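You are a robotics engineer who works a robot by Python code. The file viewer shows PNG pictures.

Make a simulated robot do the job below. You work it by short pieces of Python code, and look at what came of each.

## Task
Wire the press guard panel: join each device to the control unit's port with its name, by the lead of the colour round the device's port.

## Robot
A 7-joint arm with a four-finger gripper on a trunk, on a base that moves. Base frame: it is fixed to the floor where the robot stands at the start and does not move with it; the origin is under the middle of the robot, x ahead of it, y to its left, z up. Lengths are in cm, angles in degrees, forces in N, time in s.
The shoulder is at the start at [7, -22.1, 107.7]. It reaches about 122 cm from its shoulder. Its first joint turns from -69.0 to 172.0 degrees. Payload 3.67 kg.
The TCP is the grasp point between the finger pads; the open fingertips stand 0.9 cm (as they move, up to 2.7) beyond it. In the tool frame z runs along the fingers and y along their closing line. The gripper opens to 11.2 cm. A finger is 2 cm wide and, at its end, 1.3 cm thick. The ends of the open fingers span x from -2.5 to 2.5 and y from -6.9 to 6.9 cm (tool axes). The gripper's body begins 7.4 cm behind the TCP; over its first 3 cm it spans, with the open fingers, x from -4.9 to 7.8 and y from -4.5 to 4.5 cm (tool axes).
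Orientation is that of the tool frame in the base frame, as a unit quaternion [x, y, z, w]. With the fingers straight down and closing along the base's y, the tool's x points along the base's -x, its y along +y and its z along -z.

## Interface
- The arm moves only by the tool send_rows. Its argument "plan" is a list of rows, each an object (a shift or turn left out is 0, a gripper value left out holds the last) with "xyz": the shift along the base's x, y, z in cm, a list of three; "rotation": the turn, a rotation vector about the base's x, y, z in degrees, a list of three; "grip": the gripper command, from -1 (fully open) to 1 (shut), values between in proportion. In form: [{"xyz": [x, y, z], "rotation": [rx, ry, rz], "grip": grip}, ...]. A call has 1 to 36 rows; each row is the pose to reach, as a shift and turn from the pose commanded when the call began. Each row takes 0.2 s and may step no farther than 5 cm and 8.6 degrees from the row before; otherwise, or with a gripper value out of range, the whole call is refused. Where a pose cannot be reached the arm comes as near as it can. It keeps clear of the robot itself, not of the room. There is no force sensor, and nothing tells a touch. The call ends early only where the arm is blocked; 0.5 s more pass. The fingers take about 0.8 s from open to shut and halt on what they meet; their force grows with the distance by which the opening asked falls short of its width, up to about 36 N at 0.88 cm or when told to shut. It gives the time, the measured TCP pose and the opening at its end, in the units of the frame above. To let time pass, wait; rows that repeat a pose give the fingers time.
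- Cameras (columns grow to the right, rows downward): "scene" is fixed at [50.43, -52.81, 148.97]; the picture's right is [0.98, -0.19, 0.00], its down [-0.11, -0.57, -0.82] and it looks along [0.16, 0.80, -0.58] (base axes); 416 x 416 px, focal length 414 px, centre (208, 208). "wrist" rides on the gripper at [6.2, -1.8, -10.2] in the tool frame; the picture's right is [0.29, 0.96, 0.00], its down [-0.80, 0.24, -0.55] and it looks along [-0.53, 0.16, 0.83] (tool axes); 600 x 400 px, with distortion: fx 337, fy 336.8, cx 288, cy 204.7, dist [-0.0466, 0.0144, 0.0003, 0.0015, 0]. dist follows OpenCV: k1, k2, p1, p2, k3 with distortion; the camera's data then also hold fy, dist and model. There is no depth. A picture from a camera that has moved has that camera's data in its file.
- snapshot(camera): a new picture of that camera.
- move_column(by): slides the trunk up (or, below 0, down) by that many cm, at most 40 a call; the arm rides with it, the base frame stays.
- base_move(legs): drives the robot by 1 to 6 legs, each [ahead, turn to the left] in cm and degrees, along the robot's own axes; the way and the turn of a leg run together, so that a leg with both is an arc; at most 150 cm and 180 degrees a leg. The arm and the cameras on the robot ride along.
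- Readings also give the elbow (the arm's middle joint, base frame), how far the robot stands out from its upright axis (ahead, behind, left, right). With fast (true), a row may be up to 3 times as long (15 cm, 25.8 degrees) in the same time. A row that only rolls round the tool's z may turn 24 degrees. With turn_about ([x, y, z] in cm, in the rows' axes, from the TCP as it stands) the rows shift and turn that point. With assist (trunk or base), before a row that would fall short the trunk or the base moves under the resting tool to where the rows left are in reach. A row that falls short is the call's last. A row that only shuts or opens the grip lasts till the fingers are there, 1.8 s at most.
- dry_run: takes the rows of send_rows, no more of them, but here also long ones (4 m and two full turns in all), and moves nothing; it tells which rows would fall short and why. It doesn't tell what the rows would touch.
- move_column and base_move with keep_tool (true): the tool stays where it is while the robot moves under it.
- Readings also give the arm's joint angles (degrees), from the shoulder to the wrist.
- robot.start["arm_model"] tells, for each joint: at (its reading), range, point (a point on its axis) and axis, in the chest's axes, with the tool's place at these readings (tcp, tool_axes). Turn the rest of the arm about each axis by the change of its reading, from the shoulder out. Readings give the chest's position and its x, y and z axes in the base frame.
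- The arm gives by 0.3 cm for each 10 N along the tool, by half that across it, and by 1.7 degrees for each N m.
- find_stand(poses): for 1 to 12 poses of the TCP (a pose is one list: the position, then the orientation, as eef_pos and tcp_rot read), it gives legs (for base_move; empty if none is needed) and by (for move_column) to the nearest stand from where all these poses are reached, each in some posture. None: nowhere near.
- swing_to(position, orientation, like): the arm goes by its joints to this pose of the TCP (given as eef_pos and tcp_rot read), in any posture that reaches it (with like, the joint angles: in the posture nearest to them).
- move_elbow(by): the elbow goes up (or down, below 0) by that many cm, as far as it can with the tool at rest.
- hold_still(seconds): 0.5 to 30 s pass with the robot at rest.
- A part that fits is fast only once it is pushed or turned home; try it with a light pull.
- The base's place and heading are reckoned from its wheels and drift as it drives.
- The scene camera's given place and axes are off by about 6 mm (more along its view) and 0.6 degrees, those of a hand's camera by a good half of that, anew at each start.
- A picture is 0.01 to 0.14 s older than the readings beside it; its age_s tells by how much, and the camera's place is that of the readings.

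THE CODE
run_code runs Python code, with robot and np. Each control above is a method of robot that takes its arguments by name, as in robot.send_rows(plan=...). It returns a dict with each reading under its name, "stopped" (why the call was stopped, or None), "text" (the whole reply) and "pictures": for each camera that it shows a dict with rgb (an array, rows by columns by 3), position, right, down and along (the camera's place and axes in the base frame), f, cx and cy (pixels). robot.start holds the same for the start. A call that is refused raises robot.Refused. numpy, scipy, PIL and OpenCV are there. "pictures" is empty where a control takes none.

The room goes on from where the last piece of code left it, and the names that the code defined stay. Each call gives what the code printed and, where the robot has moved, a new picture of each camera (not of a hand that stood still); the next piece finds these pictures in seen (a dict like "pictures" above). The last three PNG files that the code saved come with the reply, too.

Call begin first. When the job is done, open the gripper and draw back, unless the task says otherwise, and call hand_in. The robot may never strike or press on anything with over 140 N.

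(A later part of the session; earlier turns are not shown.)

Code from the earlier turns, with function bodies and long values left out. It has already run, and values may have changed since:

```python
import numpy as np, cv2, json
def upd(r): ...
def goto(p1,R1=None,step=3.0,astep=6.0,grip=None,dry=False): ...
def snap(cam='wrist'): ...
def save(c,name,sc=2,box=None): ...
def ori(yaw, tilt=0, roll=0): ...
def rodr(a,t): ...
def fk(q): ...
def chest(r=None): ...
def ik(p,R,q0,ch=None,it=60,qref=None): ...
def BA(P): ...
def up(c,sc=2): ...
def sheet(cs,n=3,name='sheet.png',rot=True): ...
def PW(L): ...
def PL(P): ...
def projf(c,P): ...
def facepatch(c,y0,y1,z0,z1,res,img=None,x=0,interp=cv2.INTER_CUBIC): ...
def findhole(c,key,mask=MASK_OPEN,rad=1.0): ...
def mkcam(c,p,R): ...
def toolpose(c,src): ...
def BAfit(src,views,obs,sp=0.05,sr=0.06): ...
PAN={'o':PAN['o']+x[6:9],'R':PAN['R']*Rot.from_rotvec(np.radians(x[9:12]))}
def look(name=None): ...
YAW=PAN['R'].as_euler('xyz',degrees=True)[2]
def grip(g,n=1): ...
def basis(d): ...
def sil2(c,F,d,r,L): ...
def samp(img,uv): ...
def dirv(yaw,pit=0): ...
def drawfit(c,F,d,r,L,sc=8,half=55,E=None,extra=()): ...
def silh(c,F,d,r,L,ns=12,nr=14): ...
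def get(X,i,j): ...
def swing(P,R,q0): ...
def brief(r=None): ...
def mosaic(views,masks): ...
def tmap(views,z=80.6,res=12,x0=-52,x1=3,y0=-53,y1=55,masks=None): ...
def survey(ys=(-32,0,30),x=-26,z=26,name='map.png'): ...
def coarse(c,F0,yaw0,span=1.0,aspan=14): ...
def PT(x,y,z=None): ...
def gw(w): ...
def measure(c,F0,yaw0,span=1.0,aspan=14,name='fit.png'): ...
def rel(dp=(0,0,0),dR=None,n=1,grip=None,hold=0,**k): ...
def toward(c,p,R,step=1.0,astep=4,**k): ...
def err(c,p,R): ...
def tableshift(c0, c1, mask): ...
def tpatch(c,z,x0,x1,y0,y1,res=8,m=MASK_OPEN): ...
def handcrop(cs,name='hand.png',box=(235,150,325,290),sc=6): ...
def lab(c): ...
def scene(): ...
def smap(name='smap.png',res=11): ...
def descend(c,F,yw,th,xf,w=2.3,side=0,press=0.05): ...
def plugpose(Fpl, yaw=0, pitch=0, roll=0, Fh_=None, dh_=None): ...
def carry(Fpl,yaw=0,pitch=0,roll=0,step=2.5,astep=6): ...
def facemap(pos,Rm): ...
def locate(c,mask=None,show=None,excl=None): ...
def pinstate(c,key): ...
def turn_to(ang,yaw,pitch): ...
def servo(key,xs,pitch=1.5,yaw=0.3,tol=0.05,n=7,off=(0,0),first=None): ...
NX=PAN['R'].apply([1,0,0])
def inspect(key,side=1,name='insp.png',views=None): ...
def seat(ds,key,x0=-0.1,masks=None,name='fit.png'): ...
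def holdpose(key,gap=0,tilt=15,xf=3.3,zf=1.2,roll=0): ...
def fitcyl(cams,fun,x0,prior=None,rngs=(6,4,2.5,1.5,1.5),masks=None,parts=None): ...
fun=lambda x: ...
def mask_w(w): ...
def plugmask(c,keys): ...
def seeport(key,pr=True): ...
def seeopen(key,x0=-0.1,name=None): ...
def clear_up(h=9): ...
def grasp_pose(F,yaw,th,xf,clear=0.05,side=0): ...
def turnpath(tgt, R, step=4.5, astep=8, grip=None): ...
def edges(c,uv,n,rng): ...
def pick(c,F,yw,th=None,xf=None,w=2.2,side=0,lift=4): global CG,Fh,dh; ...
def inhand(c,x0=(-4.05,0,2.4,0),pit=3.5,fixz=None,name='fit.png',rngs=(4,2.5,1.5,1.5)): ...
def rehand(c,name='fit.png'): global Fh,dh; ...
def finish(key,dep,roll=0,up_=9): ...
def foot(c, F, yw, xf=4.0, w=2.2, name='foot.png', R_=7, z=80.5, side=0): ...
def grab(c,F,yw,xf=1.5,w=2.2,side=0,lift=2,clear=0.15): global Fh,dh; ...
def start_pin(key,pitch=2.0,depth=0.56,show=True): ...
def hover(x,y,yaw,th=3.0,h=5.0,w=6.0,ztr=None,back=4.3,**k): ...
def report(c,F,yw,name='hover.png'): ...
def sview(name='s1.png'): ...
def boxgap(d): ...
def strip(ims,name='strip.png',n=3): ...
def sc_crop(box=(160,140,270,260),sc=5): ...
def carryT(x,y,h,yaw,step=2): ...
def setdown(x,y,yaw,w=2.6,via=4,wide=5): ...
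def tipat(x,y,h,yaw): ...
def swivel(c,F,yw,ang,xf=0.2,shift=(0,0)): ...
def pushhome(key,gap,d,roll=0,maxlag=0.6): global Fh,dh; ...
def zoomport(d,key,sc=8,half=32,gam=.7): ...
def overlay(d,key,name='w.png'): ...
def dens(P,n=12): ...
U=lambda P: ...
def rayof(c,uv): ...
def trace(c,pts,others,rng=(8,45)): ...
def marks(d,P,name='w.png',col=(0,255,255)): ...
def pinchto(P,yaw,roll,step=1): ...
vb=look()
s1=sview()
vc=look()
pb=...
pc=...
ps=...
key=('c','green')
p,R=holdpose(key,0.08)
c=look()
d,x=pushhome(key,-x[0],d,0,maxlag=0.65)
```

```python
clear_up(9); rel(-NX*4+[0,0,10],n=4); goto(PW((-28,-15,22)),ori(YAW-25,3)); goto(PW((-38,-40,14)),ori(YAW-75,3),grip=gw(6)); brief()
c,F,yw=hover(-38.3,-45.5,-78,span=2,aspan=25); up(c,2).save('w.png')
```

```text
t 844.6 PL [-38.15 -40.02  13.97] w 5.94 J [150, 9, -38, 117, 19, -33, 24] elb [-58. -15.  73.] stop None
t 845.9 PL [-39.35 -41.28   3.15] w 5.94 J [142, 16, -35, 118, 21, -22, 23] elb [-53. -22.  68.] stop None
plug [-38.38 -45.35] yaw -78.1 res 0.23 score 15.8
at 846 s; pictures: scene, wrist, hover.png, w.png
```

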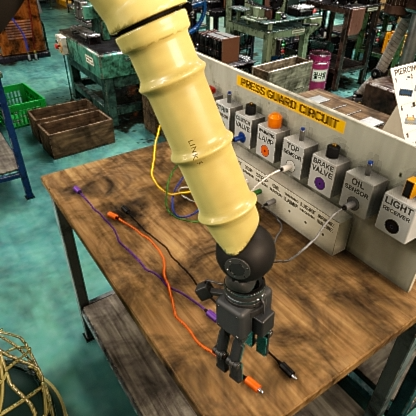

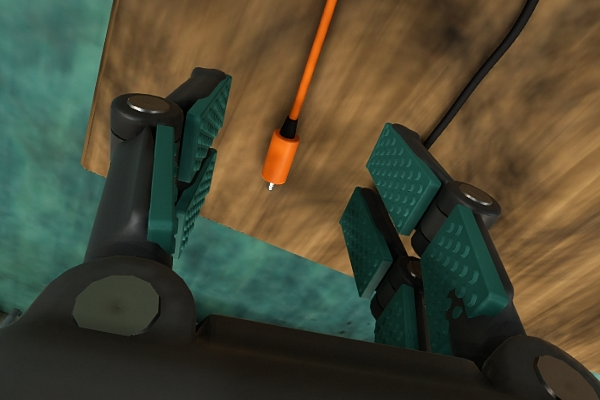

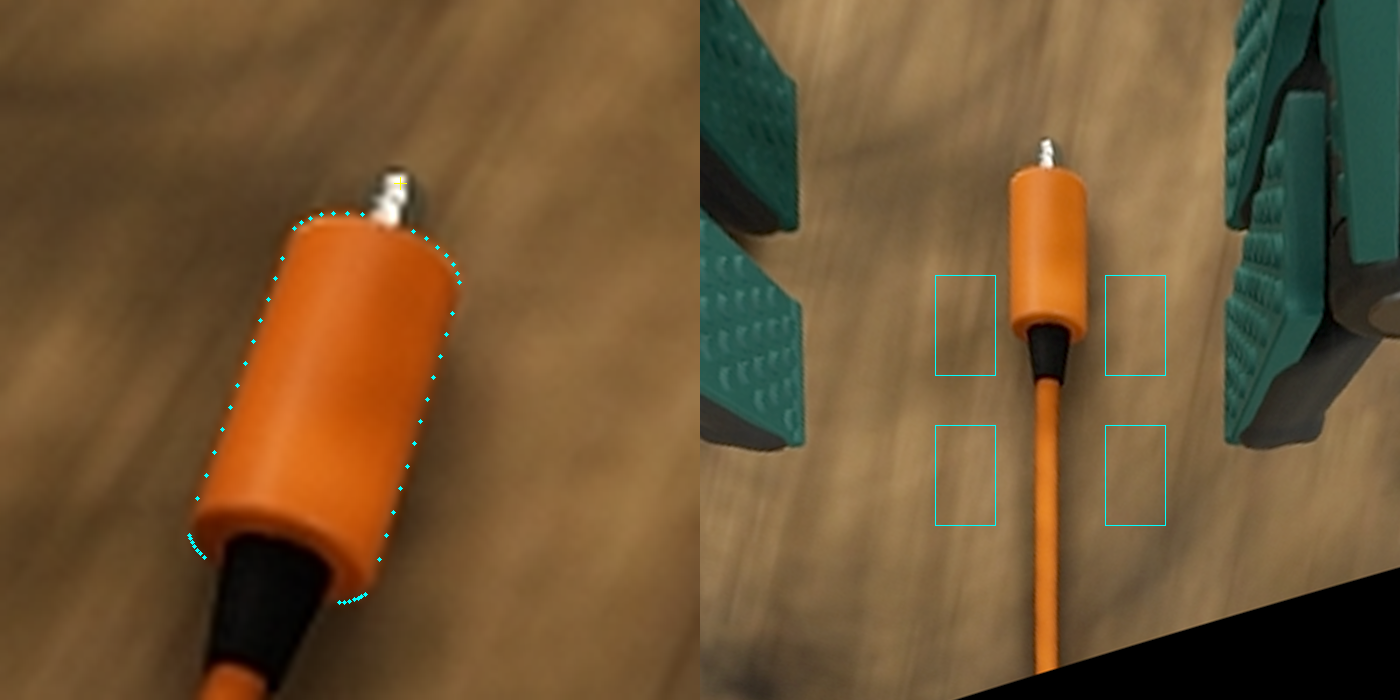

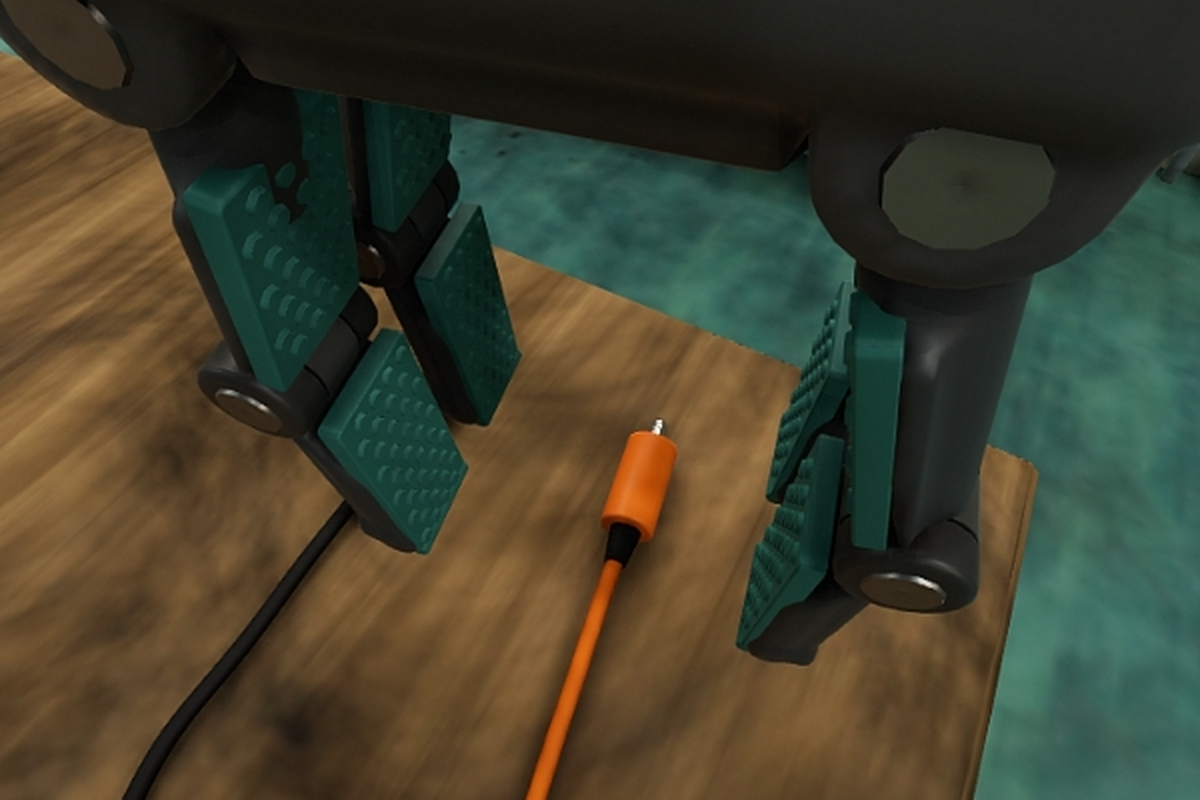

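```python
c=pick(c,F,yw,th=3,xf=4.0,w=2.2)
carry((-35,-43,6),-72,0); carry((-27,-36,11),-58,0); carry((-21,-25,11),-40,0); carry((-15,-18,7),-20,1,12); brief(); sview(); c=look(); up(c,2).save('w.png')
```

```text
above [0.08 0.04 0.5 ] [-0.25  0.02  0.26]
down [-0.03  0.01  0.14] [-0.12 -0.03 -0.22]
closed w 1.47 [-0.05 -0.11 -0.05] [ 0.25  0.1  -0.31]
w 1.47
in hand [-4.11  0.03  2.27] yaw 0.0 res 0.13 tip [-4.99  0.03  2.31]
t 859.2 PL [-18.95 -16.96   8.63] w 1.47 J [142, 14, -7, 106, 10, -29, -2] elb [-52. -18.  68.] stop None
at 859 s; pictures: scene, wrist, hand.png, s1.png, w.png
```

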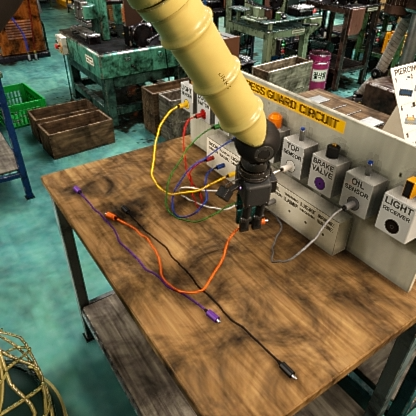

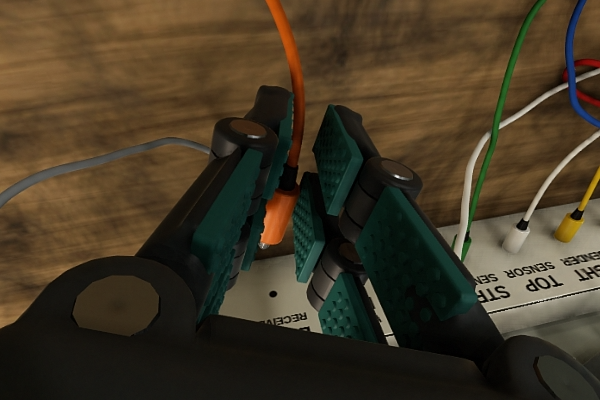

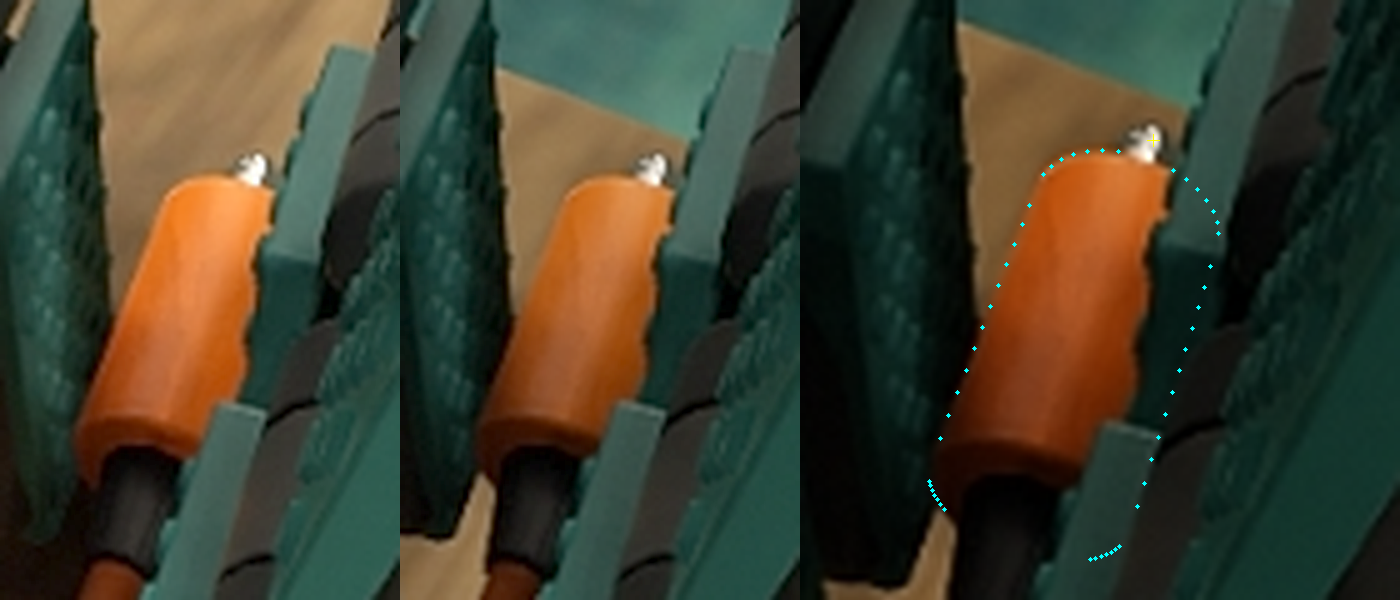

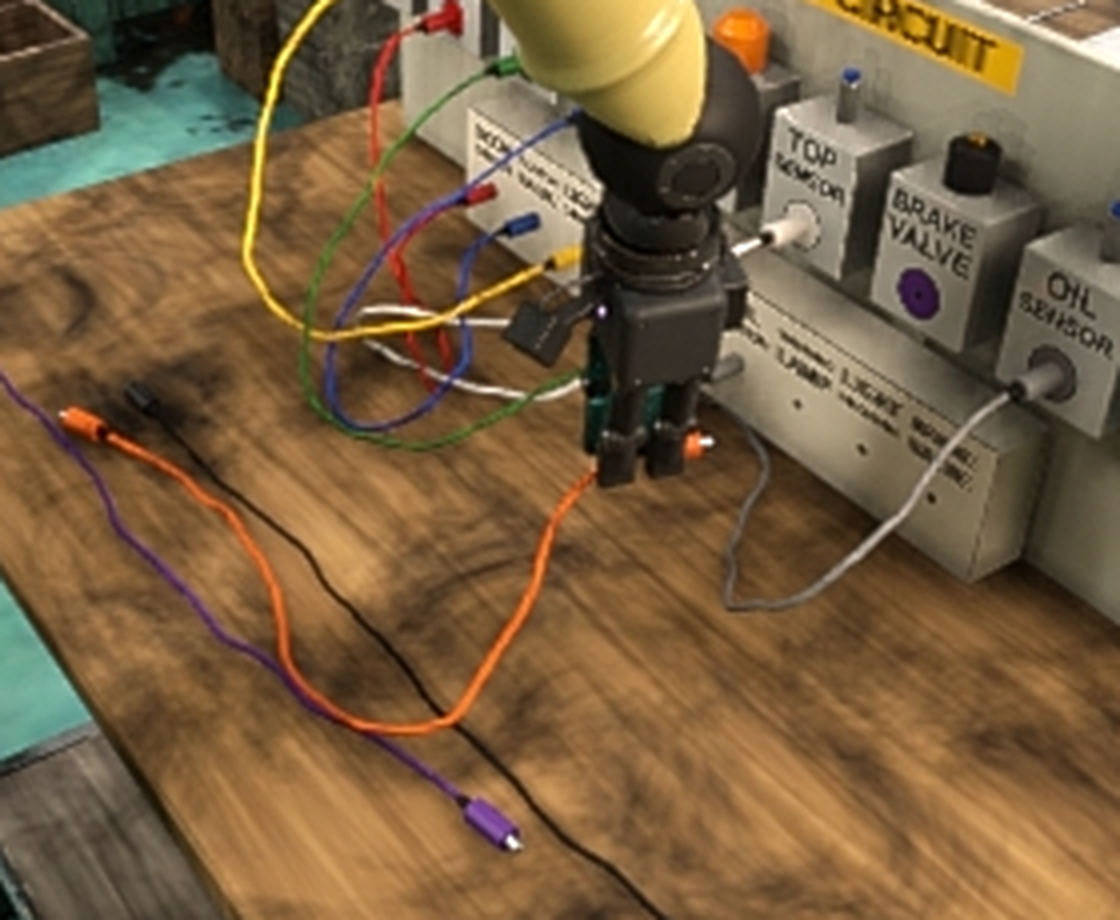

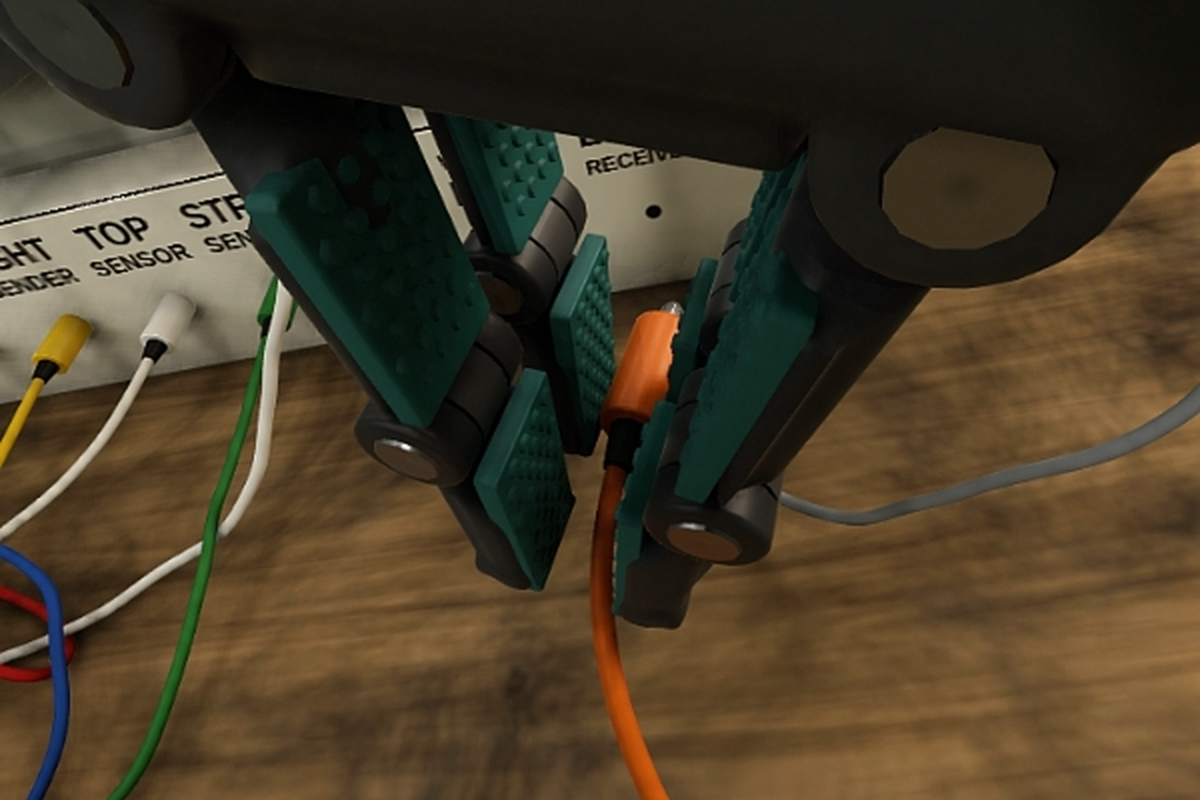

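```python
key=('c','orange')
carry((-8,-14.5,2),-5,2,25,step=2); carry((-2.5,-12,0),0,2,25,step=1.5); brief(); sview(); c=look(); rehand(c,None); d,tip,ang=seeport(key); overlay(d,key); print(boxgap(d))
```

```text
t 863.1 PL [ -6.82 -12.89   1.8 ] w 1.47 J [124, 25, 9, 82, 6, -42, -19] elb [-45. -26.  54.] stop None
in hand [-4.07  0.03  2.27] yaw 0.0 res 0.34 tip [-4.95  0.03  2.31]
tip [-1.81 -0.02  0.07] yaw/pitch [0.1 2.2] ncc 0.96 corr [-0.09  0.01 -0.02] sd 0.014 w 1.47
2.82
at 863 s; pictures: scene, wrist, s1.png, w.png
```

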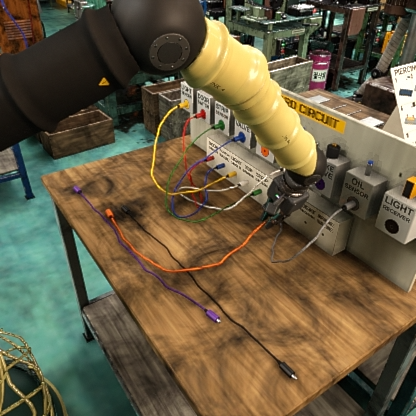

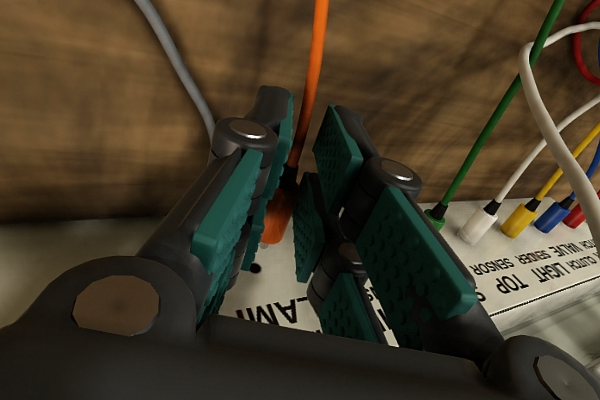

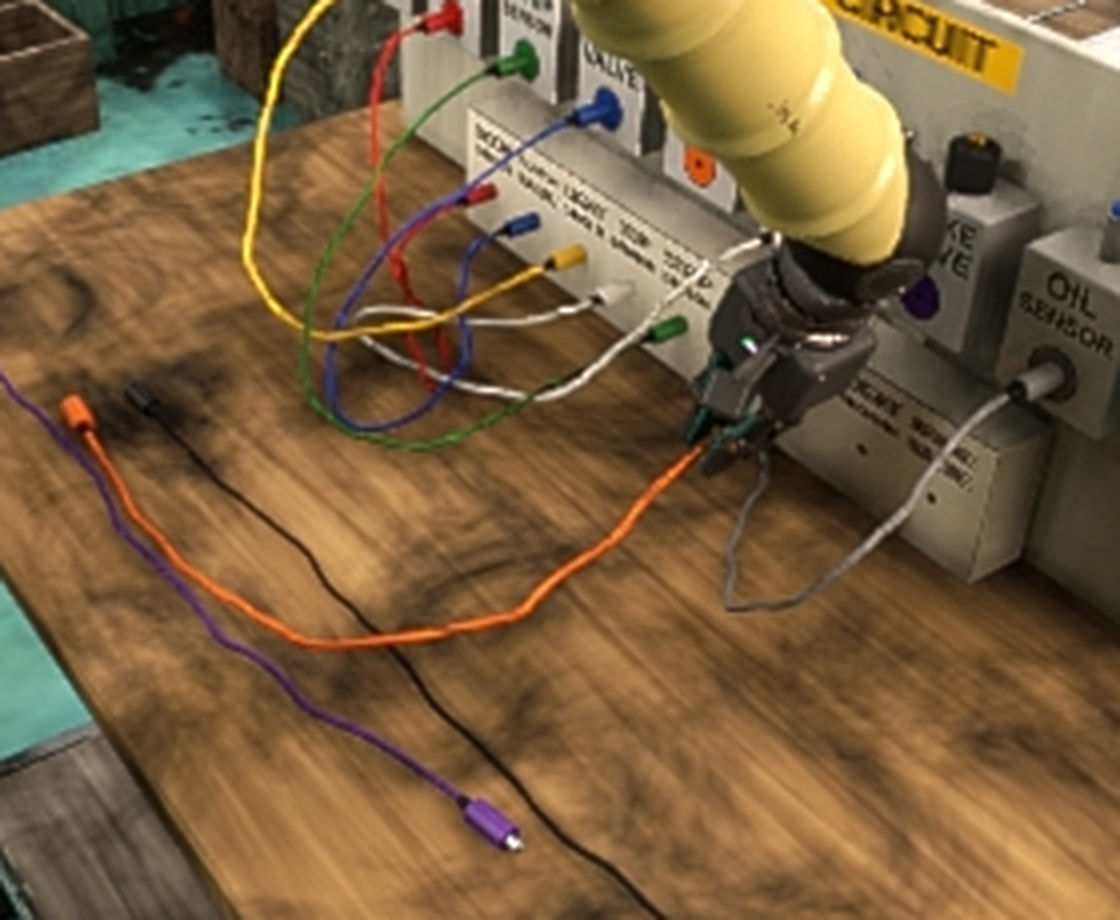

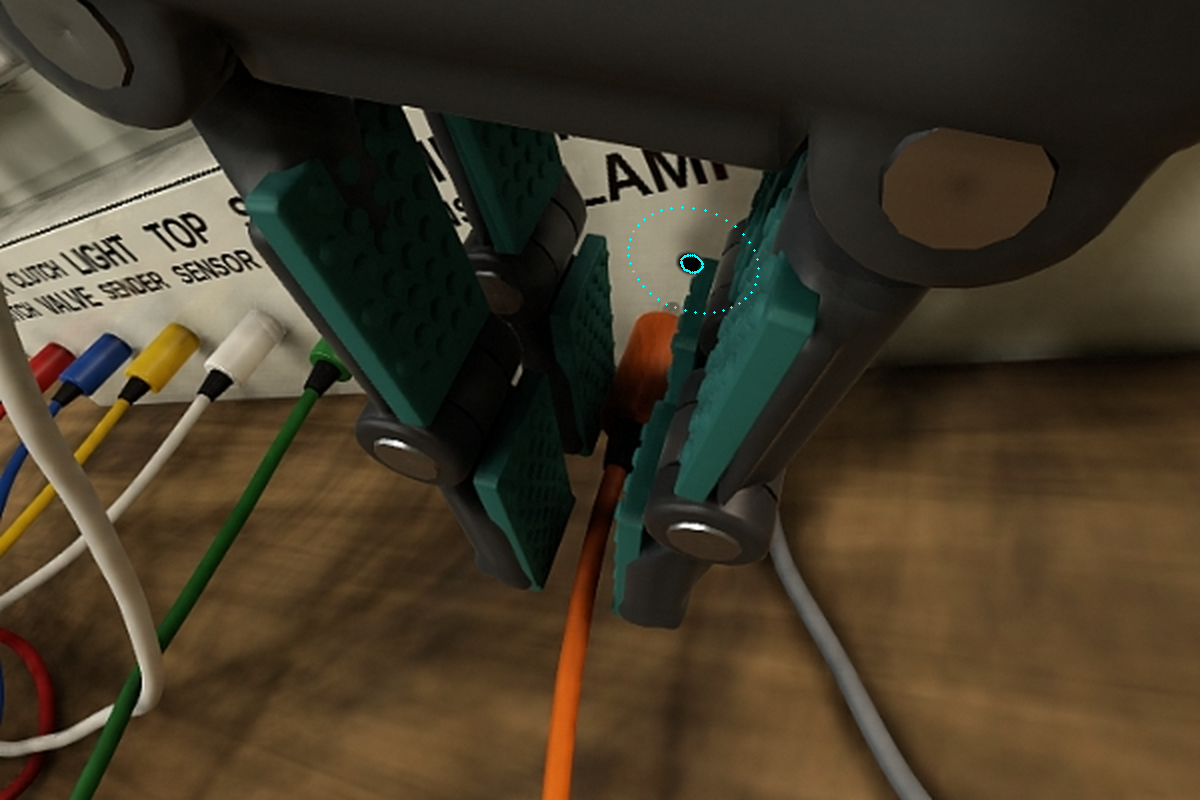

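```python
ok,dep=start_pin(key,pitch=2.0,depth=0.58); print(ok,dep); brief()
if ok: d,x=finish(key,dep,roll=25)
```

```text
in hand [-4.07  0.03  2.27] yaw 0.0 res 0.33 tip [-4.95  0.03  2.31]
tip [-1.81 -0.02  0.07] yaw/pitch [0.1 2.2] ncc 0.96 corr [-0.09  0.01 -0.02] sd 0.014 w 1.47
tip [-0.35  0.01 -0.08] yaw/pitch [0.  2.2] ncc 0.97 corr [-0.01  0.05 -0.03] sd 0.012 w 1.47
tip [-0.31 -0.03  0.08] yaw/pitch [0.1 2.2] ncc 0.97 corr [-0.12 -0.09 -0.01] sd 0.011 w 1.47
tip [-0.3   0.07  0.  ] yaw/pitch [0.1 2.2] ncc 0.97 corr [-0.11 -0.14 -0.01] sd 0.012 w 1.47
tip [-0.32 -0.06  0.04] yaw/pitch [0.1 2.2] ncc 0.97 corr [-0.08  0.02  0.06] sd 0.011 w 1.47
tip [-0.35  0.02 -0.  ] yaw/pitch [0.  2.2] ncc 0.97 corr [-0.11  0.06 -0.09] sd 0.012 w 1.47
  cmd 0.2 tip [ 0.11  0.05 -0.05] [0.1 2.1]
  cmd 0.5 tip [ 0.38  0.06 -0.05] [0.1 1.8]
  cmd 0.7 tip [ 0.48  0.06 -0.05] [0.2 1.7]
  cmd 0.83 tip [ 0.52  0.05 -0.04] [0.3 1.6]
  cmd 0.95 tip [ 0.52  0.04 -0.04] [0.3 1.6]
  cmd 1.07 tip [ 0.84  0.06 -0.04] [0.1 1.9]
box 0.12
in hand [-4.08  0.03  2.27] yaw 0.0 res 0.37 tip [-4.96  0.03  2.31]
depth 0.85
True 0.8512192822942167
t 871.7 PL [ -4.14 -12.83   1.57] w 1.47 J [121, 24, 10, 77, 7, -44, -18] elb [-43. -25.  52.] stop None
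seat ('c', 'orange') gap 0.015 yaw,pitch [ 1.1 -0.4] yz [-0.    0.01] res 0.07
held [-3.38  0.03  1.22] w 1.41
  cmd 1.18 tip [ 0.87  0.   -0.  ]
  cmd 1.31 tip [ 0.88  0.01 -0.  ]
light pull gave -0.001
seat ('c', 'orange') gap 0.02 yaw,pitch [ 0.4 -1.2] yz [0.   0.01] res 0.11
at 880 s; pictures: scene, wrist, hand.png, seat.png
```

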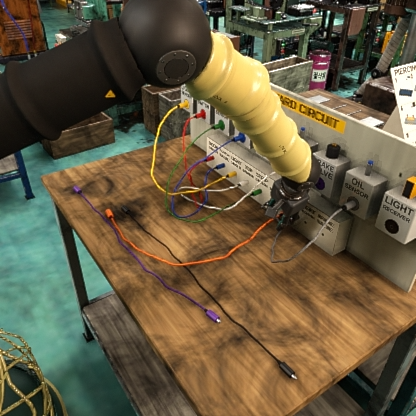

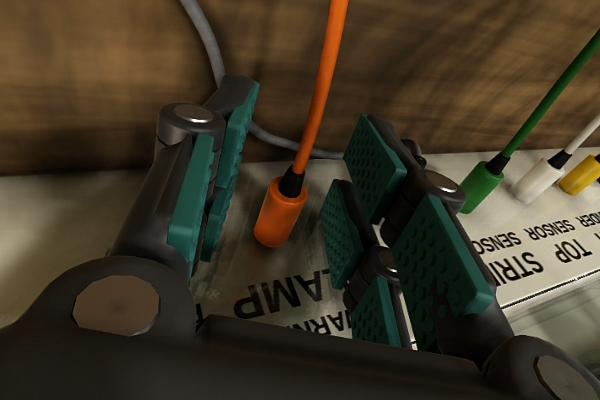

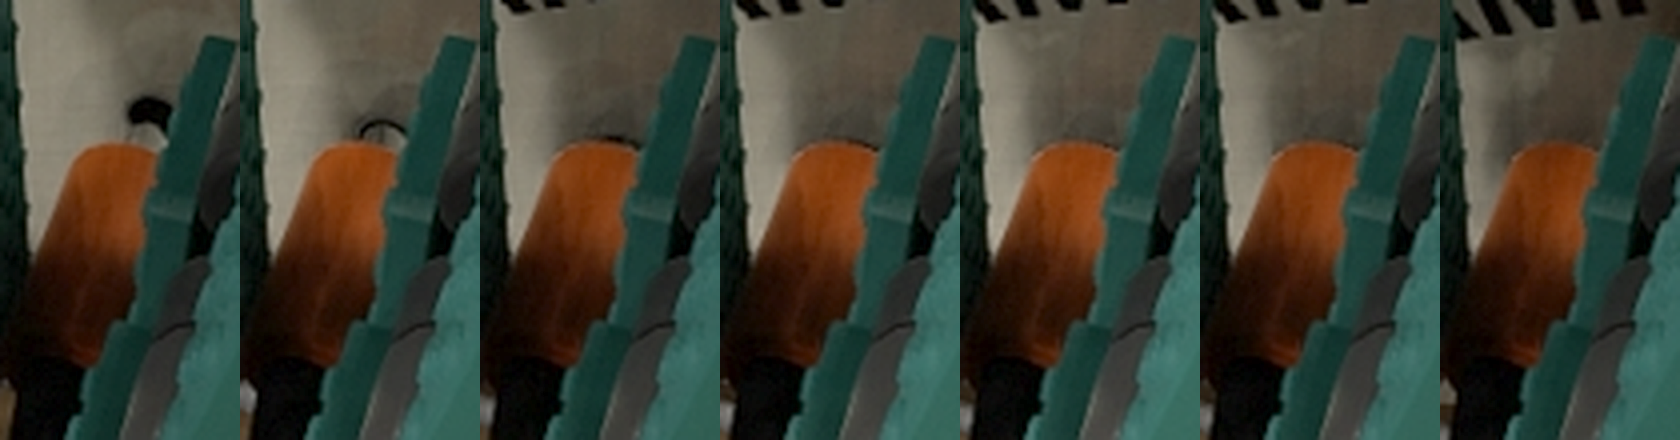

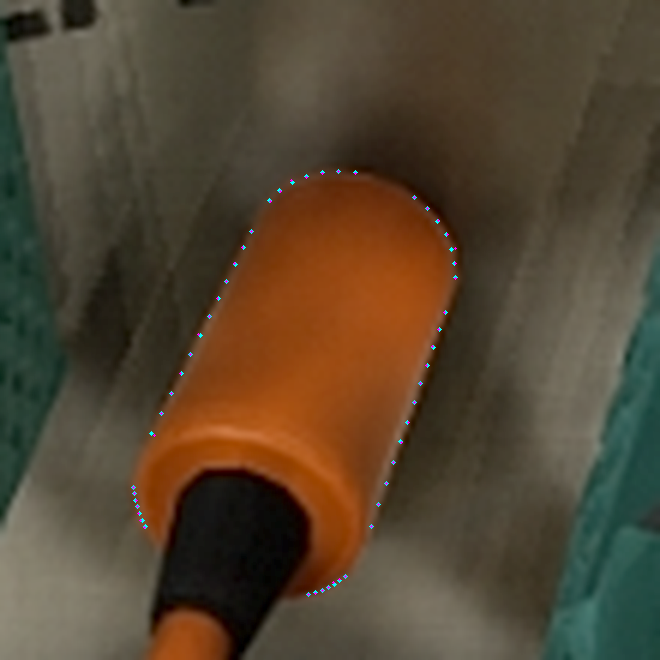

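```python
def clear_roll(roll,h=9):
    u=PAN['R'].apply([0,-np.sin(np.radians(roll)),np.cos(np.radians(roll))]); rel(-NX*0.5+u*0.5,n=1); rel(-NX*3+u*h,n=5)
clear_roll(25); goto(PW((-18,-18,17)),ori(YAW,5,8)); goto(PW((-30,-5,19)),ori(YAW+25,3)); goto(PW((-40,15,14)),ori(YAW+65,3),grip=gw(6)); upd(robot.move_elbow(by=8)); smap()
c,F,yw=hover(-38.3,19.5,68,span=2.5,aspan=30); up(c,2).save('w.png')
```

```text
t 888.8 PL [-40.12  15.32   3.25] w 5.95 J [144, -8, 20, 128, -16, -14, -30] elb [-54.   3.  70.] stop None
plug [-39.04  19.93] yaw 83.1 res 0.14 score 14.4
at 889 s; pictures: scene, wrist, smap.png, hover.png, w.png
```

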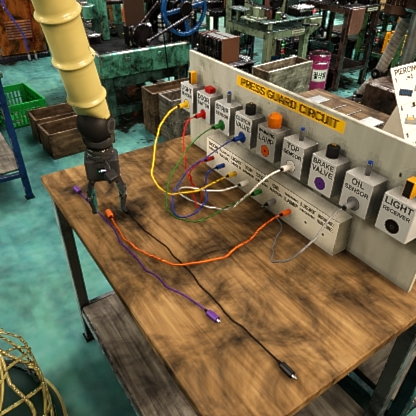

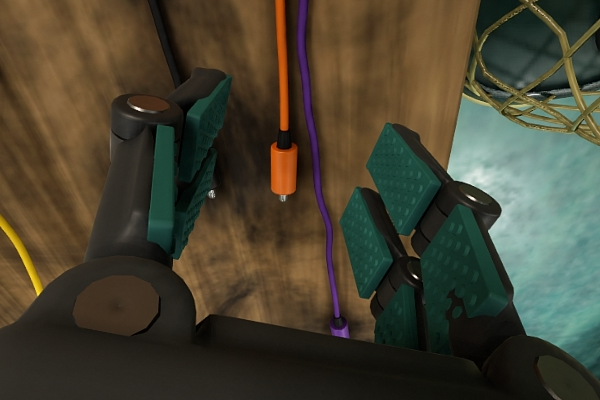

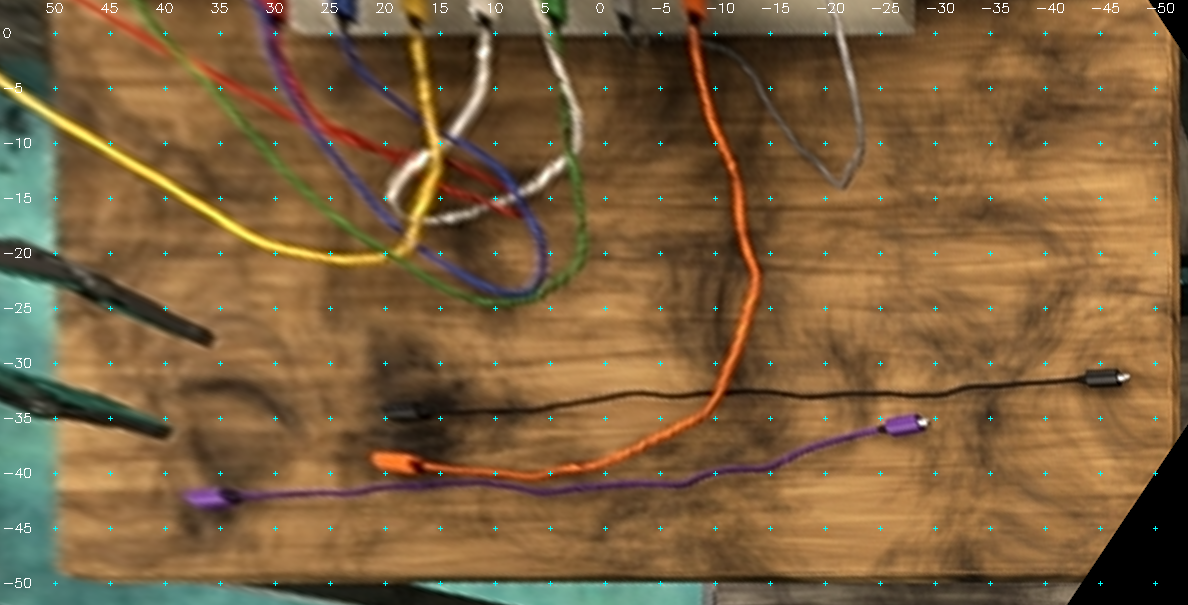

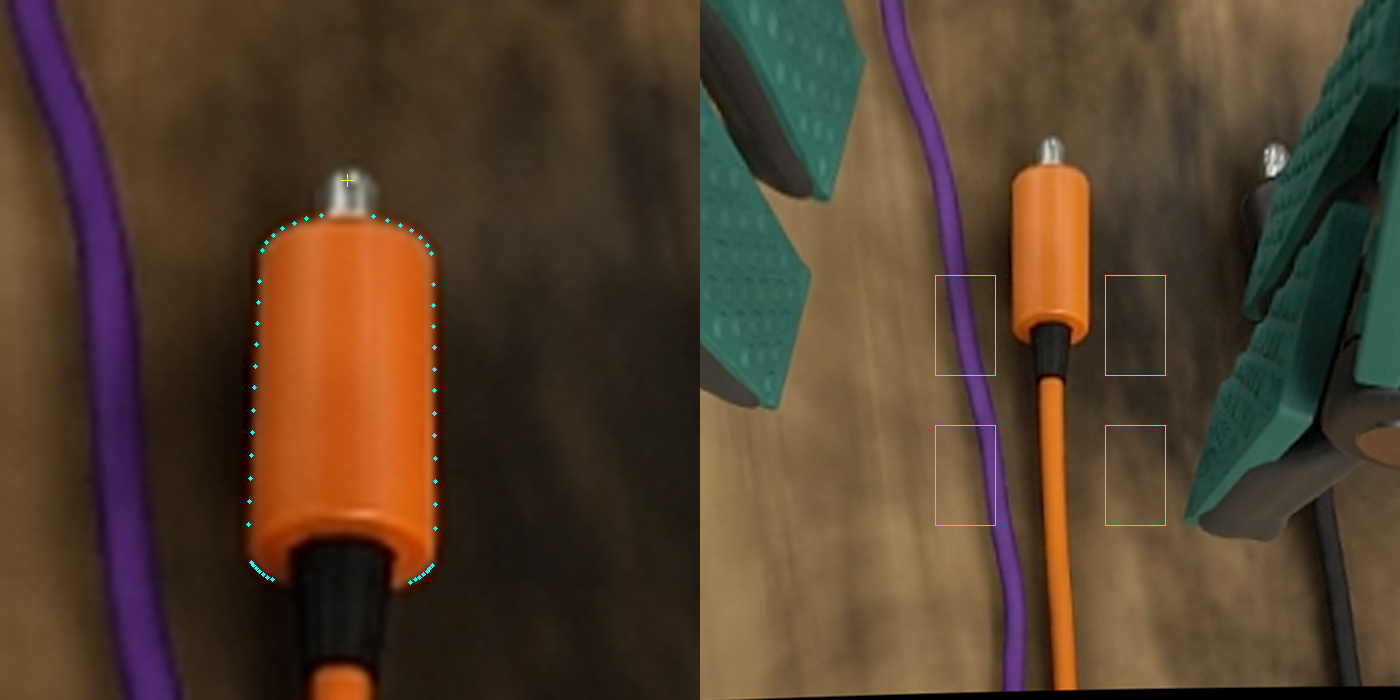

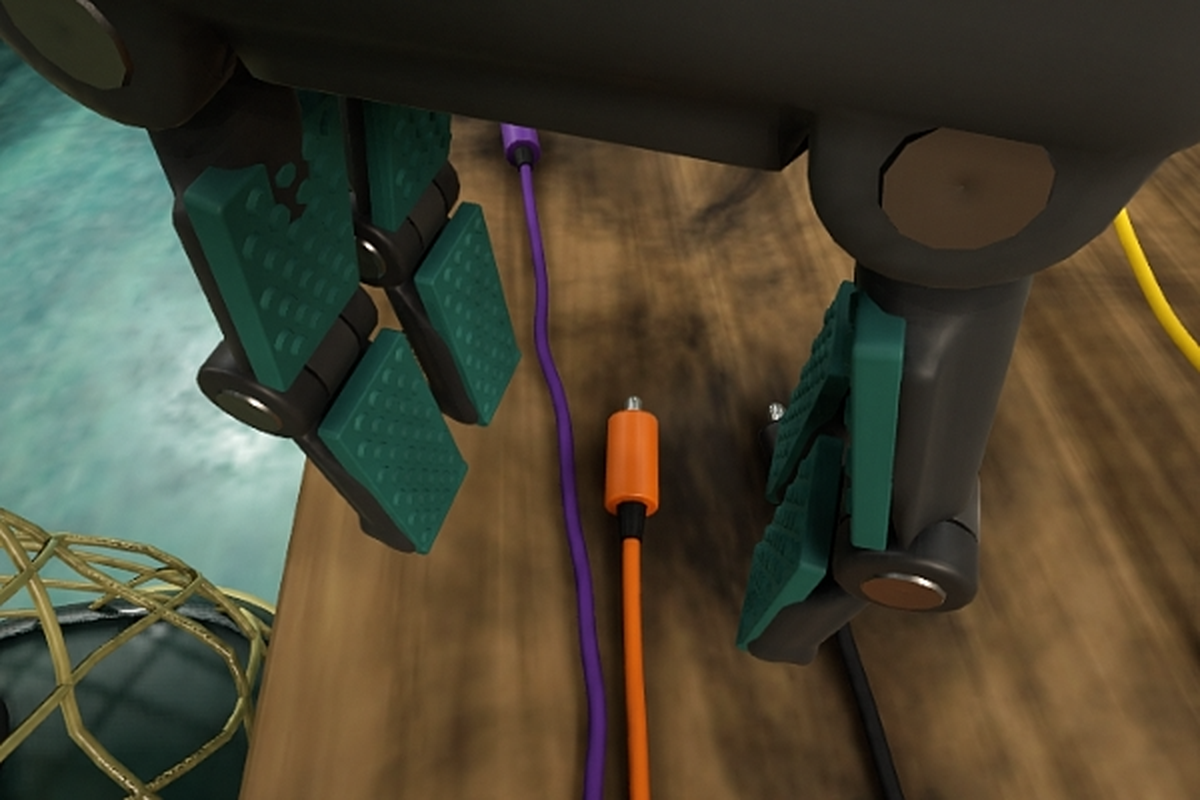

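```python
c=grab(c,F,yw,xf=1.0,w=2.1,clear=0.48,lift=2.5)
c,F,yw=setdown(-35.5,30,68,via=2.5); brief()
```

```text
down [ 0.03  0.21 -0.11] [-0.06 -0.19  0.06]
closed w 1.51 [ 0.04  0.21 -0.12] [-0.05 -0.19  0.06]
plug [-35.76  29.74] yaw 70.3 res 0.11 score 14.3
t 900.6 PL [-36.96  26.65   4.04] w 4.98 J [140, -12, 30, 115, -24, -27, -14] elb [-52.   8.  68.] stop None
at 901 s; pictures: scene, wrist, w.png, hover.png
```

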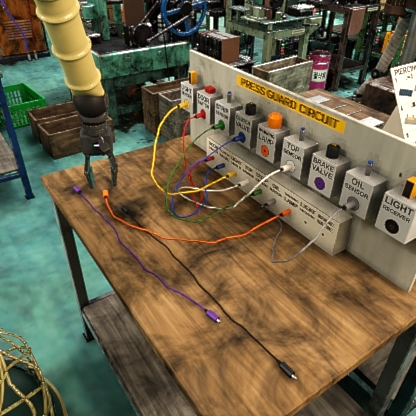

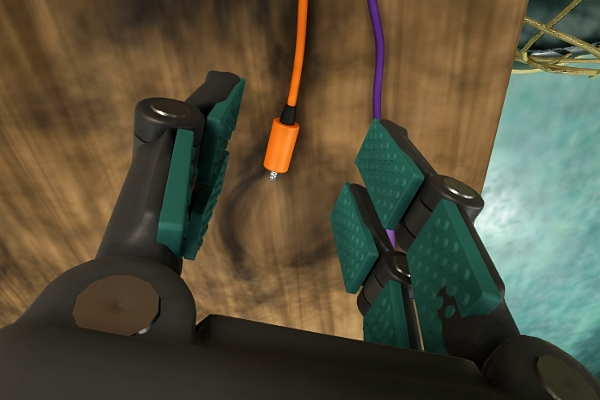

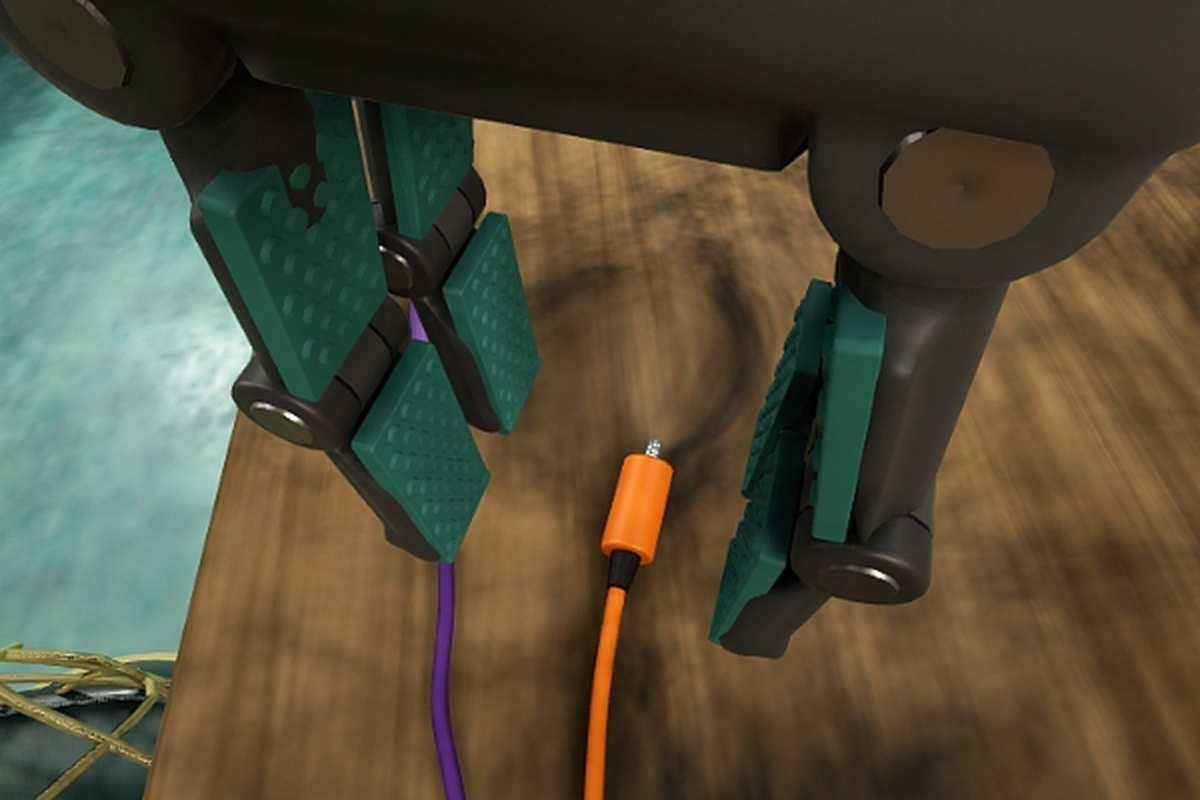

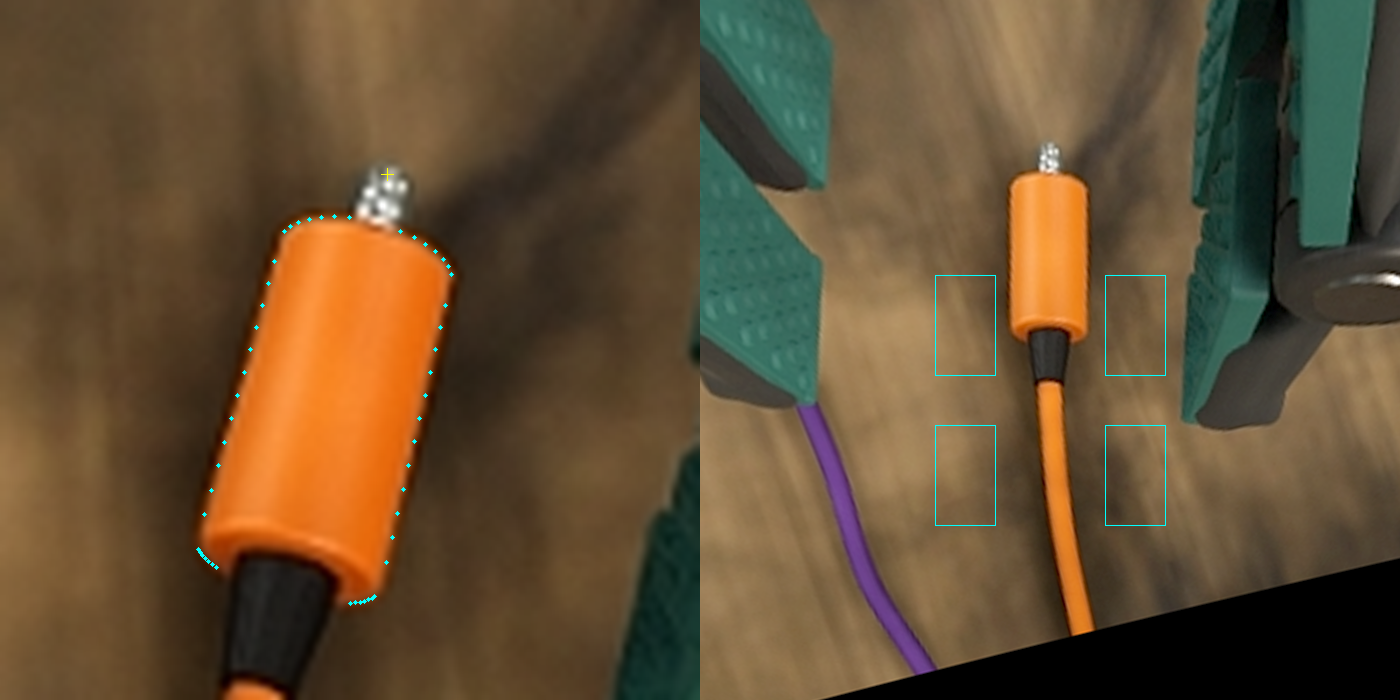

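```python
c=pick(c,F,yw,th=3,xf=4.0,w=2.2)
carry((-34,26,7),65,0); carry((-29,16,14),48,0); carry((-20,6,17),22,0); carry((-10,1,14.5),5,0); carry((-3,0,12.9),0,0.5); upd(robot.move_elbow(by=6)); brief(); sview(); c=look(); up(c,2).save('w.png')
```

```text
above [0.07 0.02 0.44] [-0.14 -0.04  0.14]
down [-0.   -0.06 -0.02] [-0.18 -0.06  0.07]
closed w 1.49 [ 0.04 -0.06 -0.05] [-0.18 -0.05  0.07]
w 1.49
in hand [-4.09  0.03  2.24] yaw 0.0 res 0.34 tip [-4.97  0.03  2.28]
t 913.6 PL [-7.23 -0.15 14.95] w 1.51 J [135, 2, 6, 85, -7, -47, 9] elb [-47.  -6.  65.] stop None
at 914 s; pictures: scene, wrist, hand.png, s1.png, w.png
```

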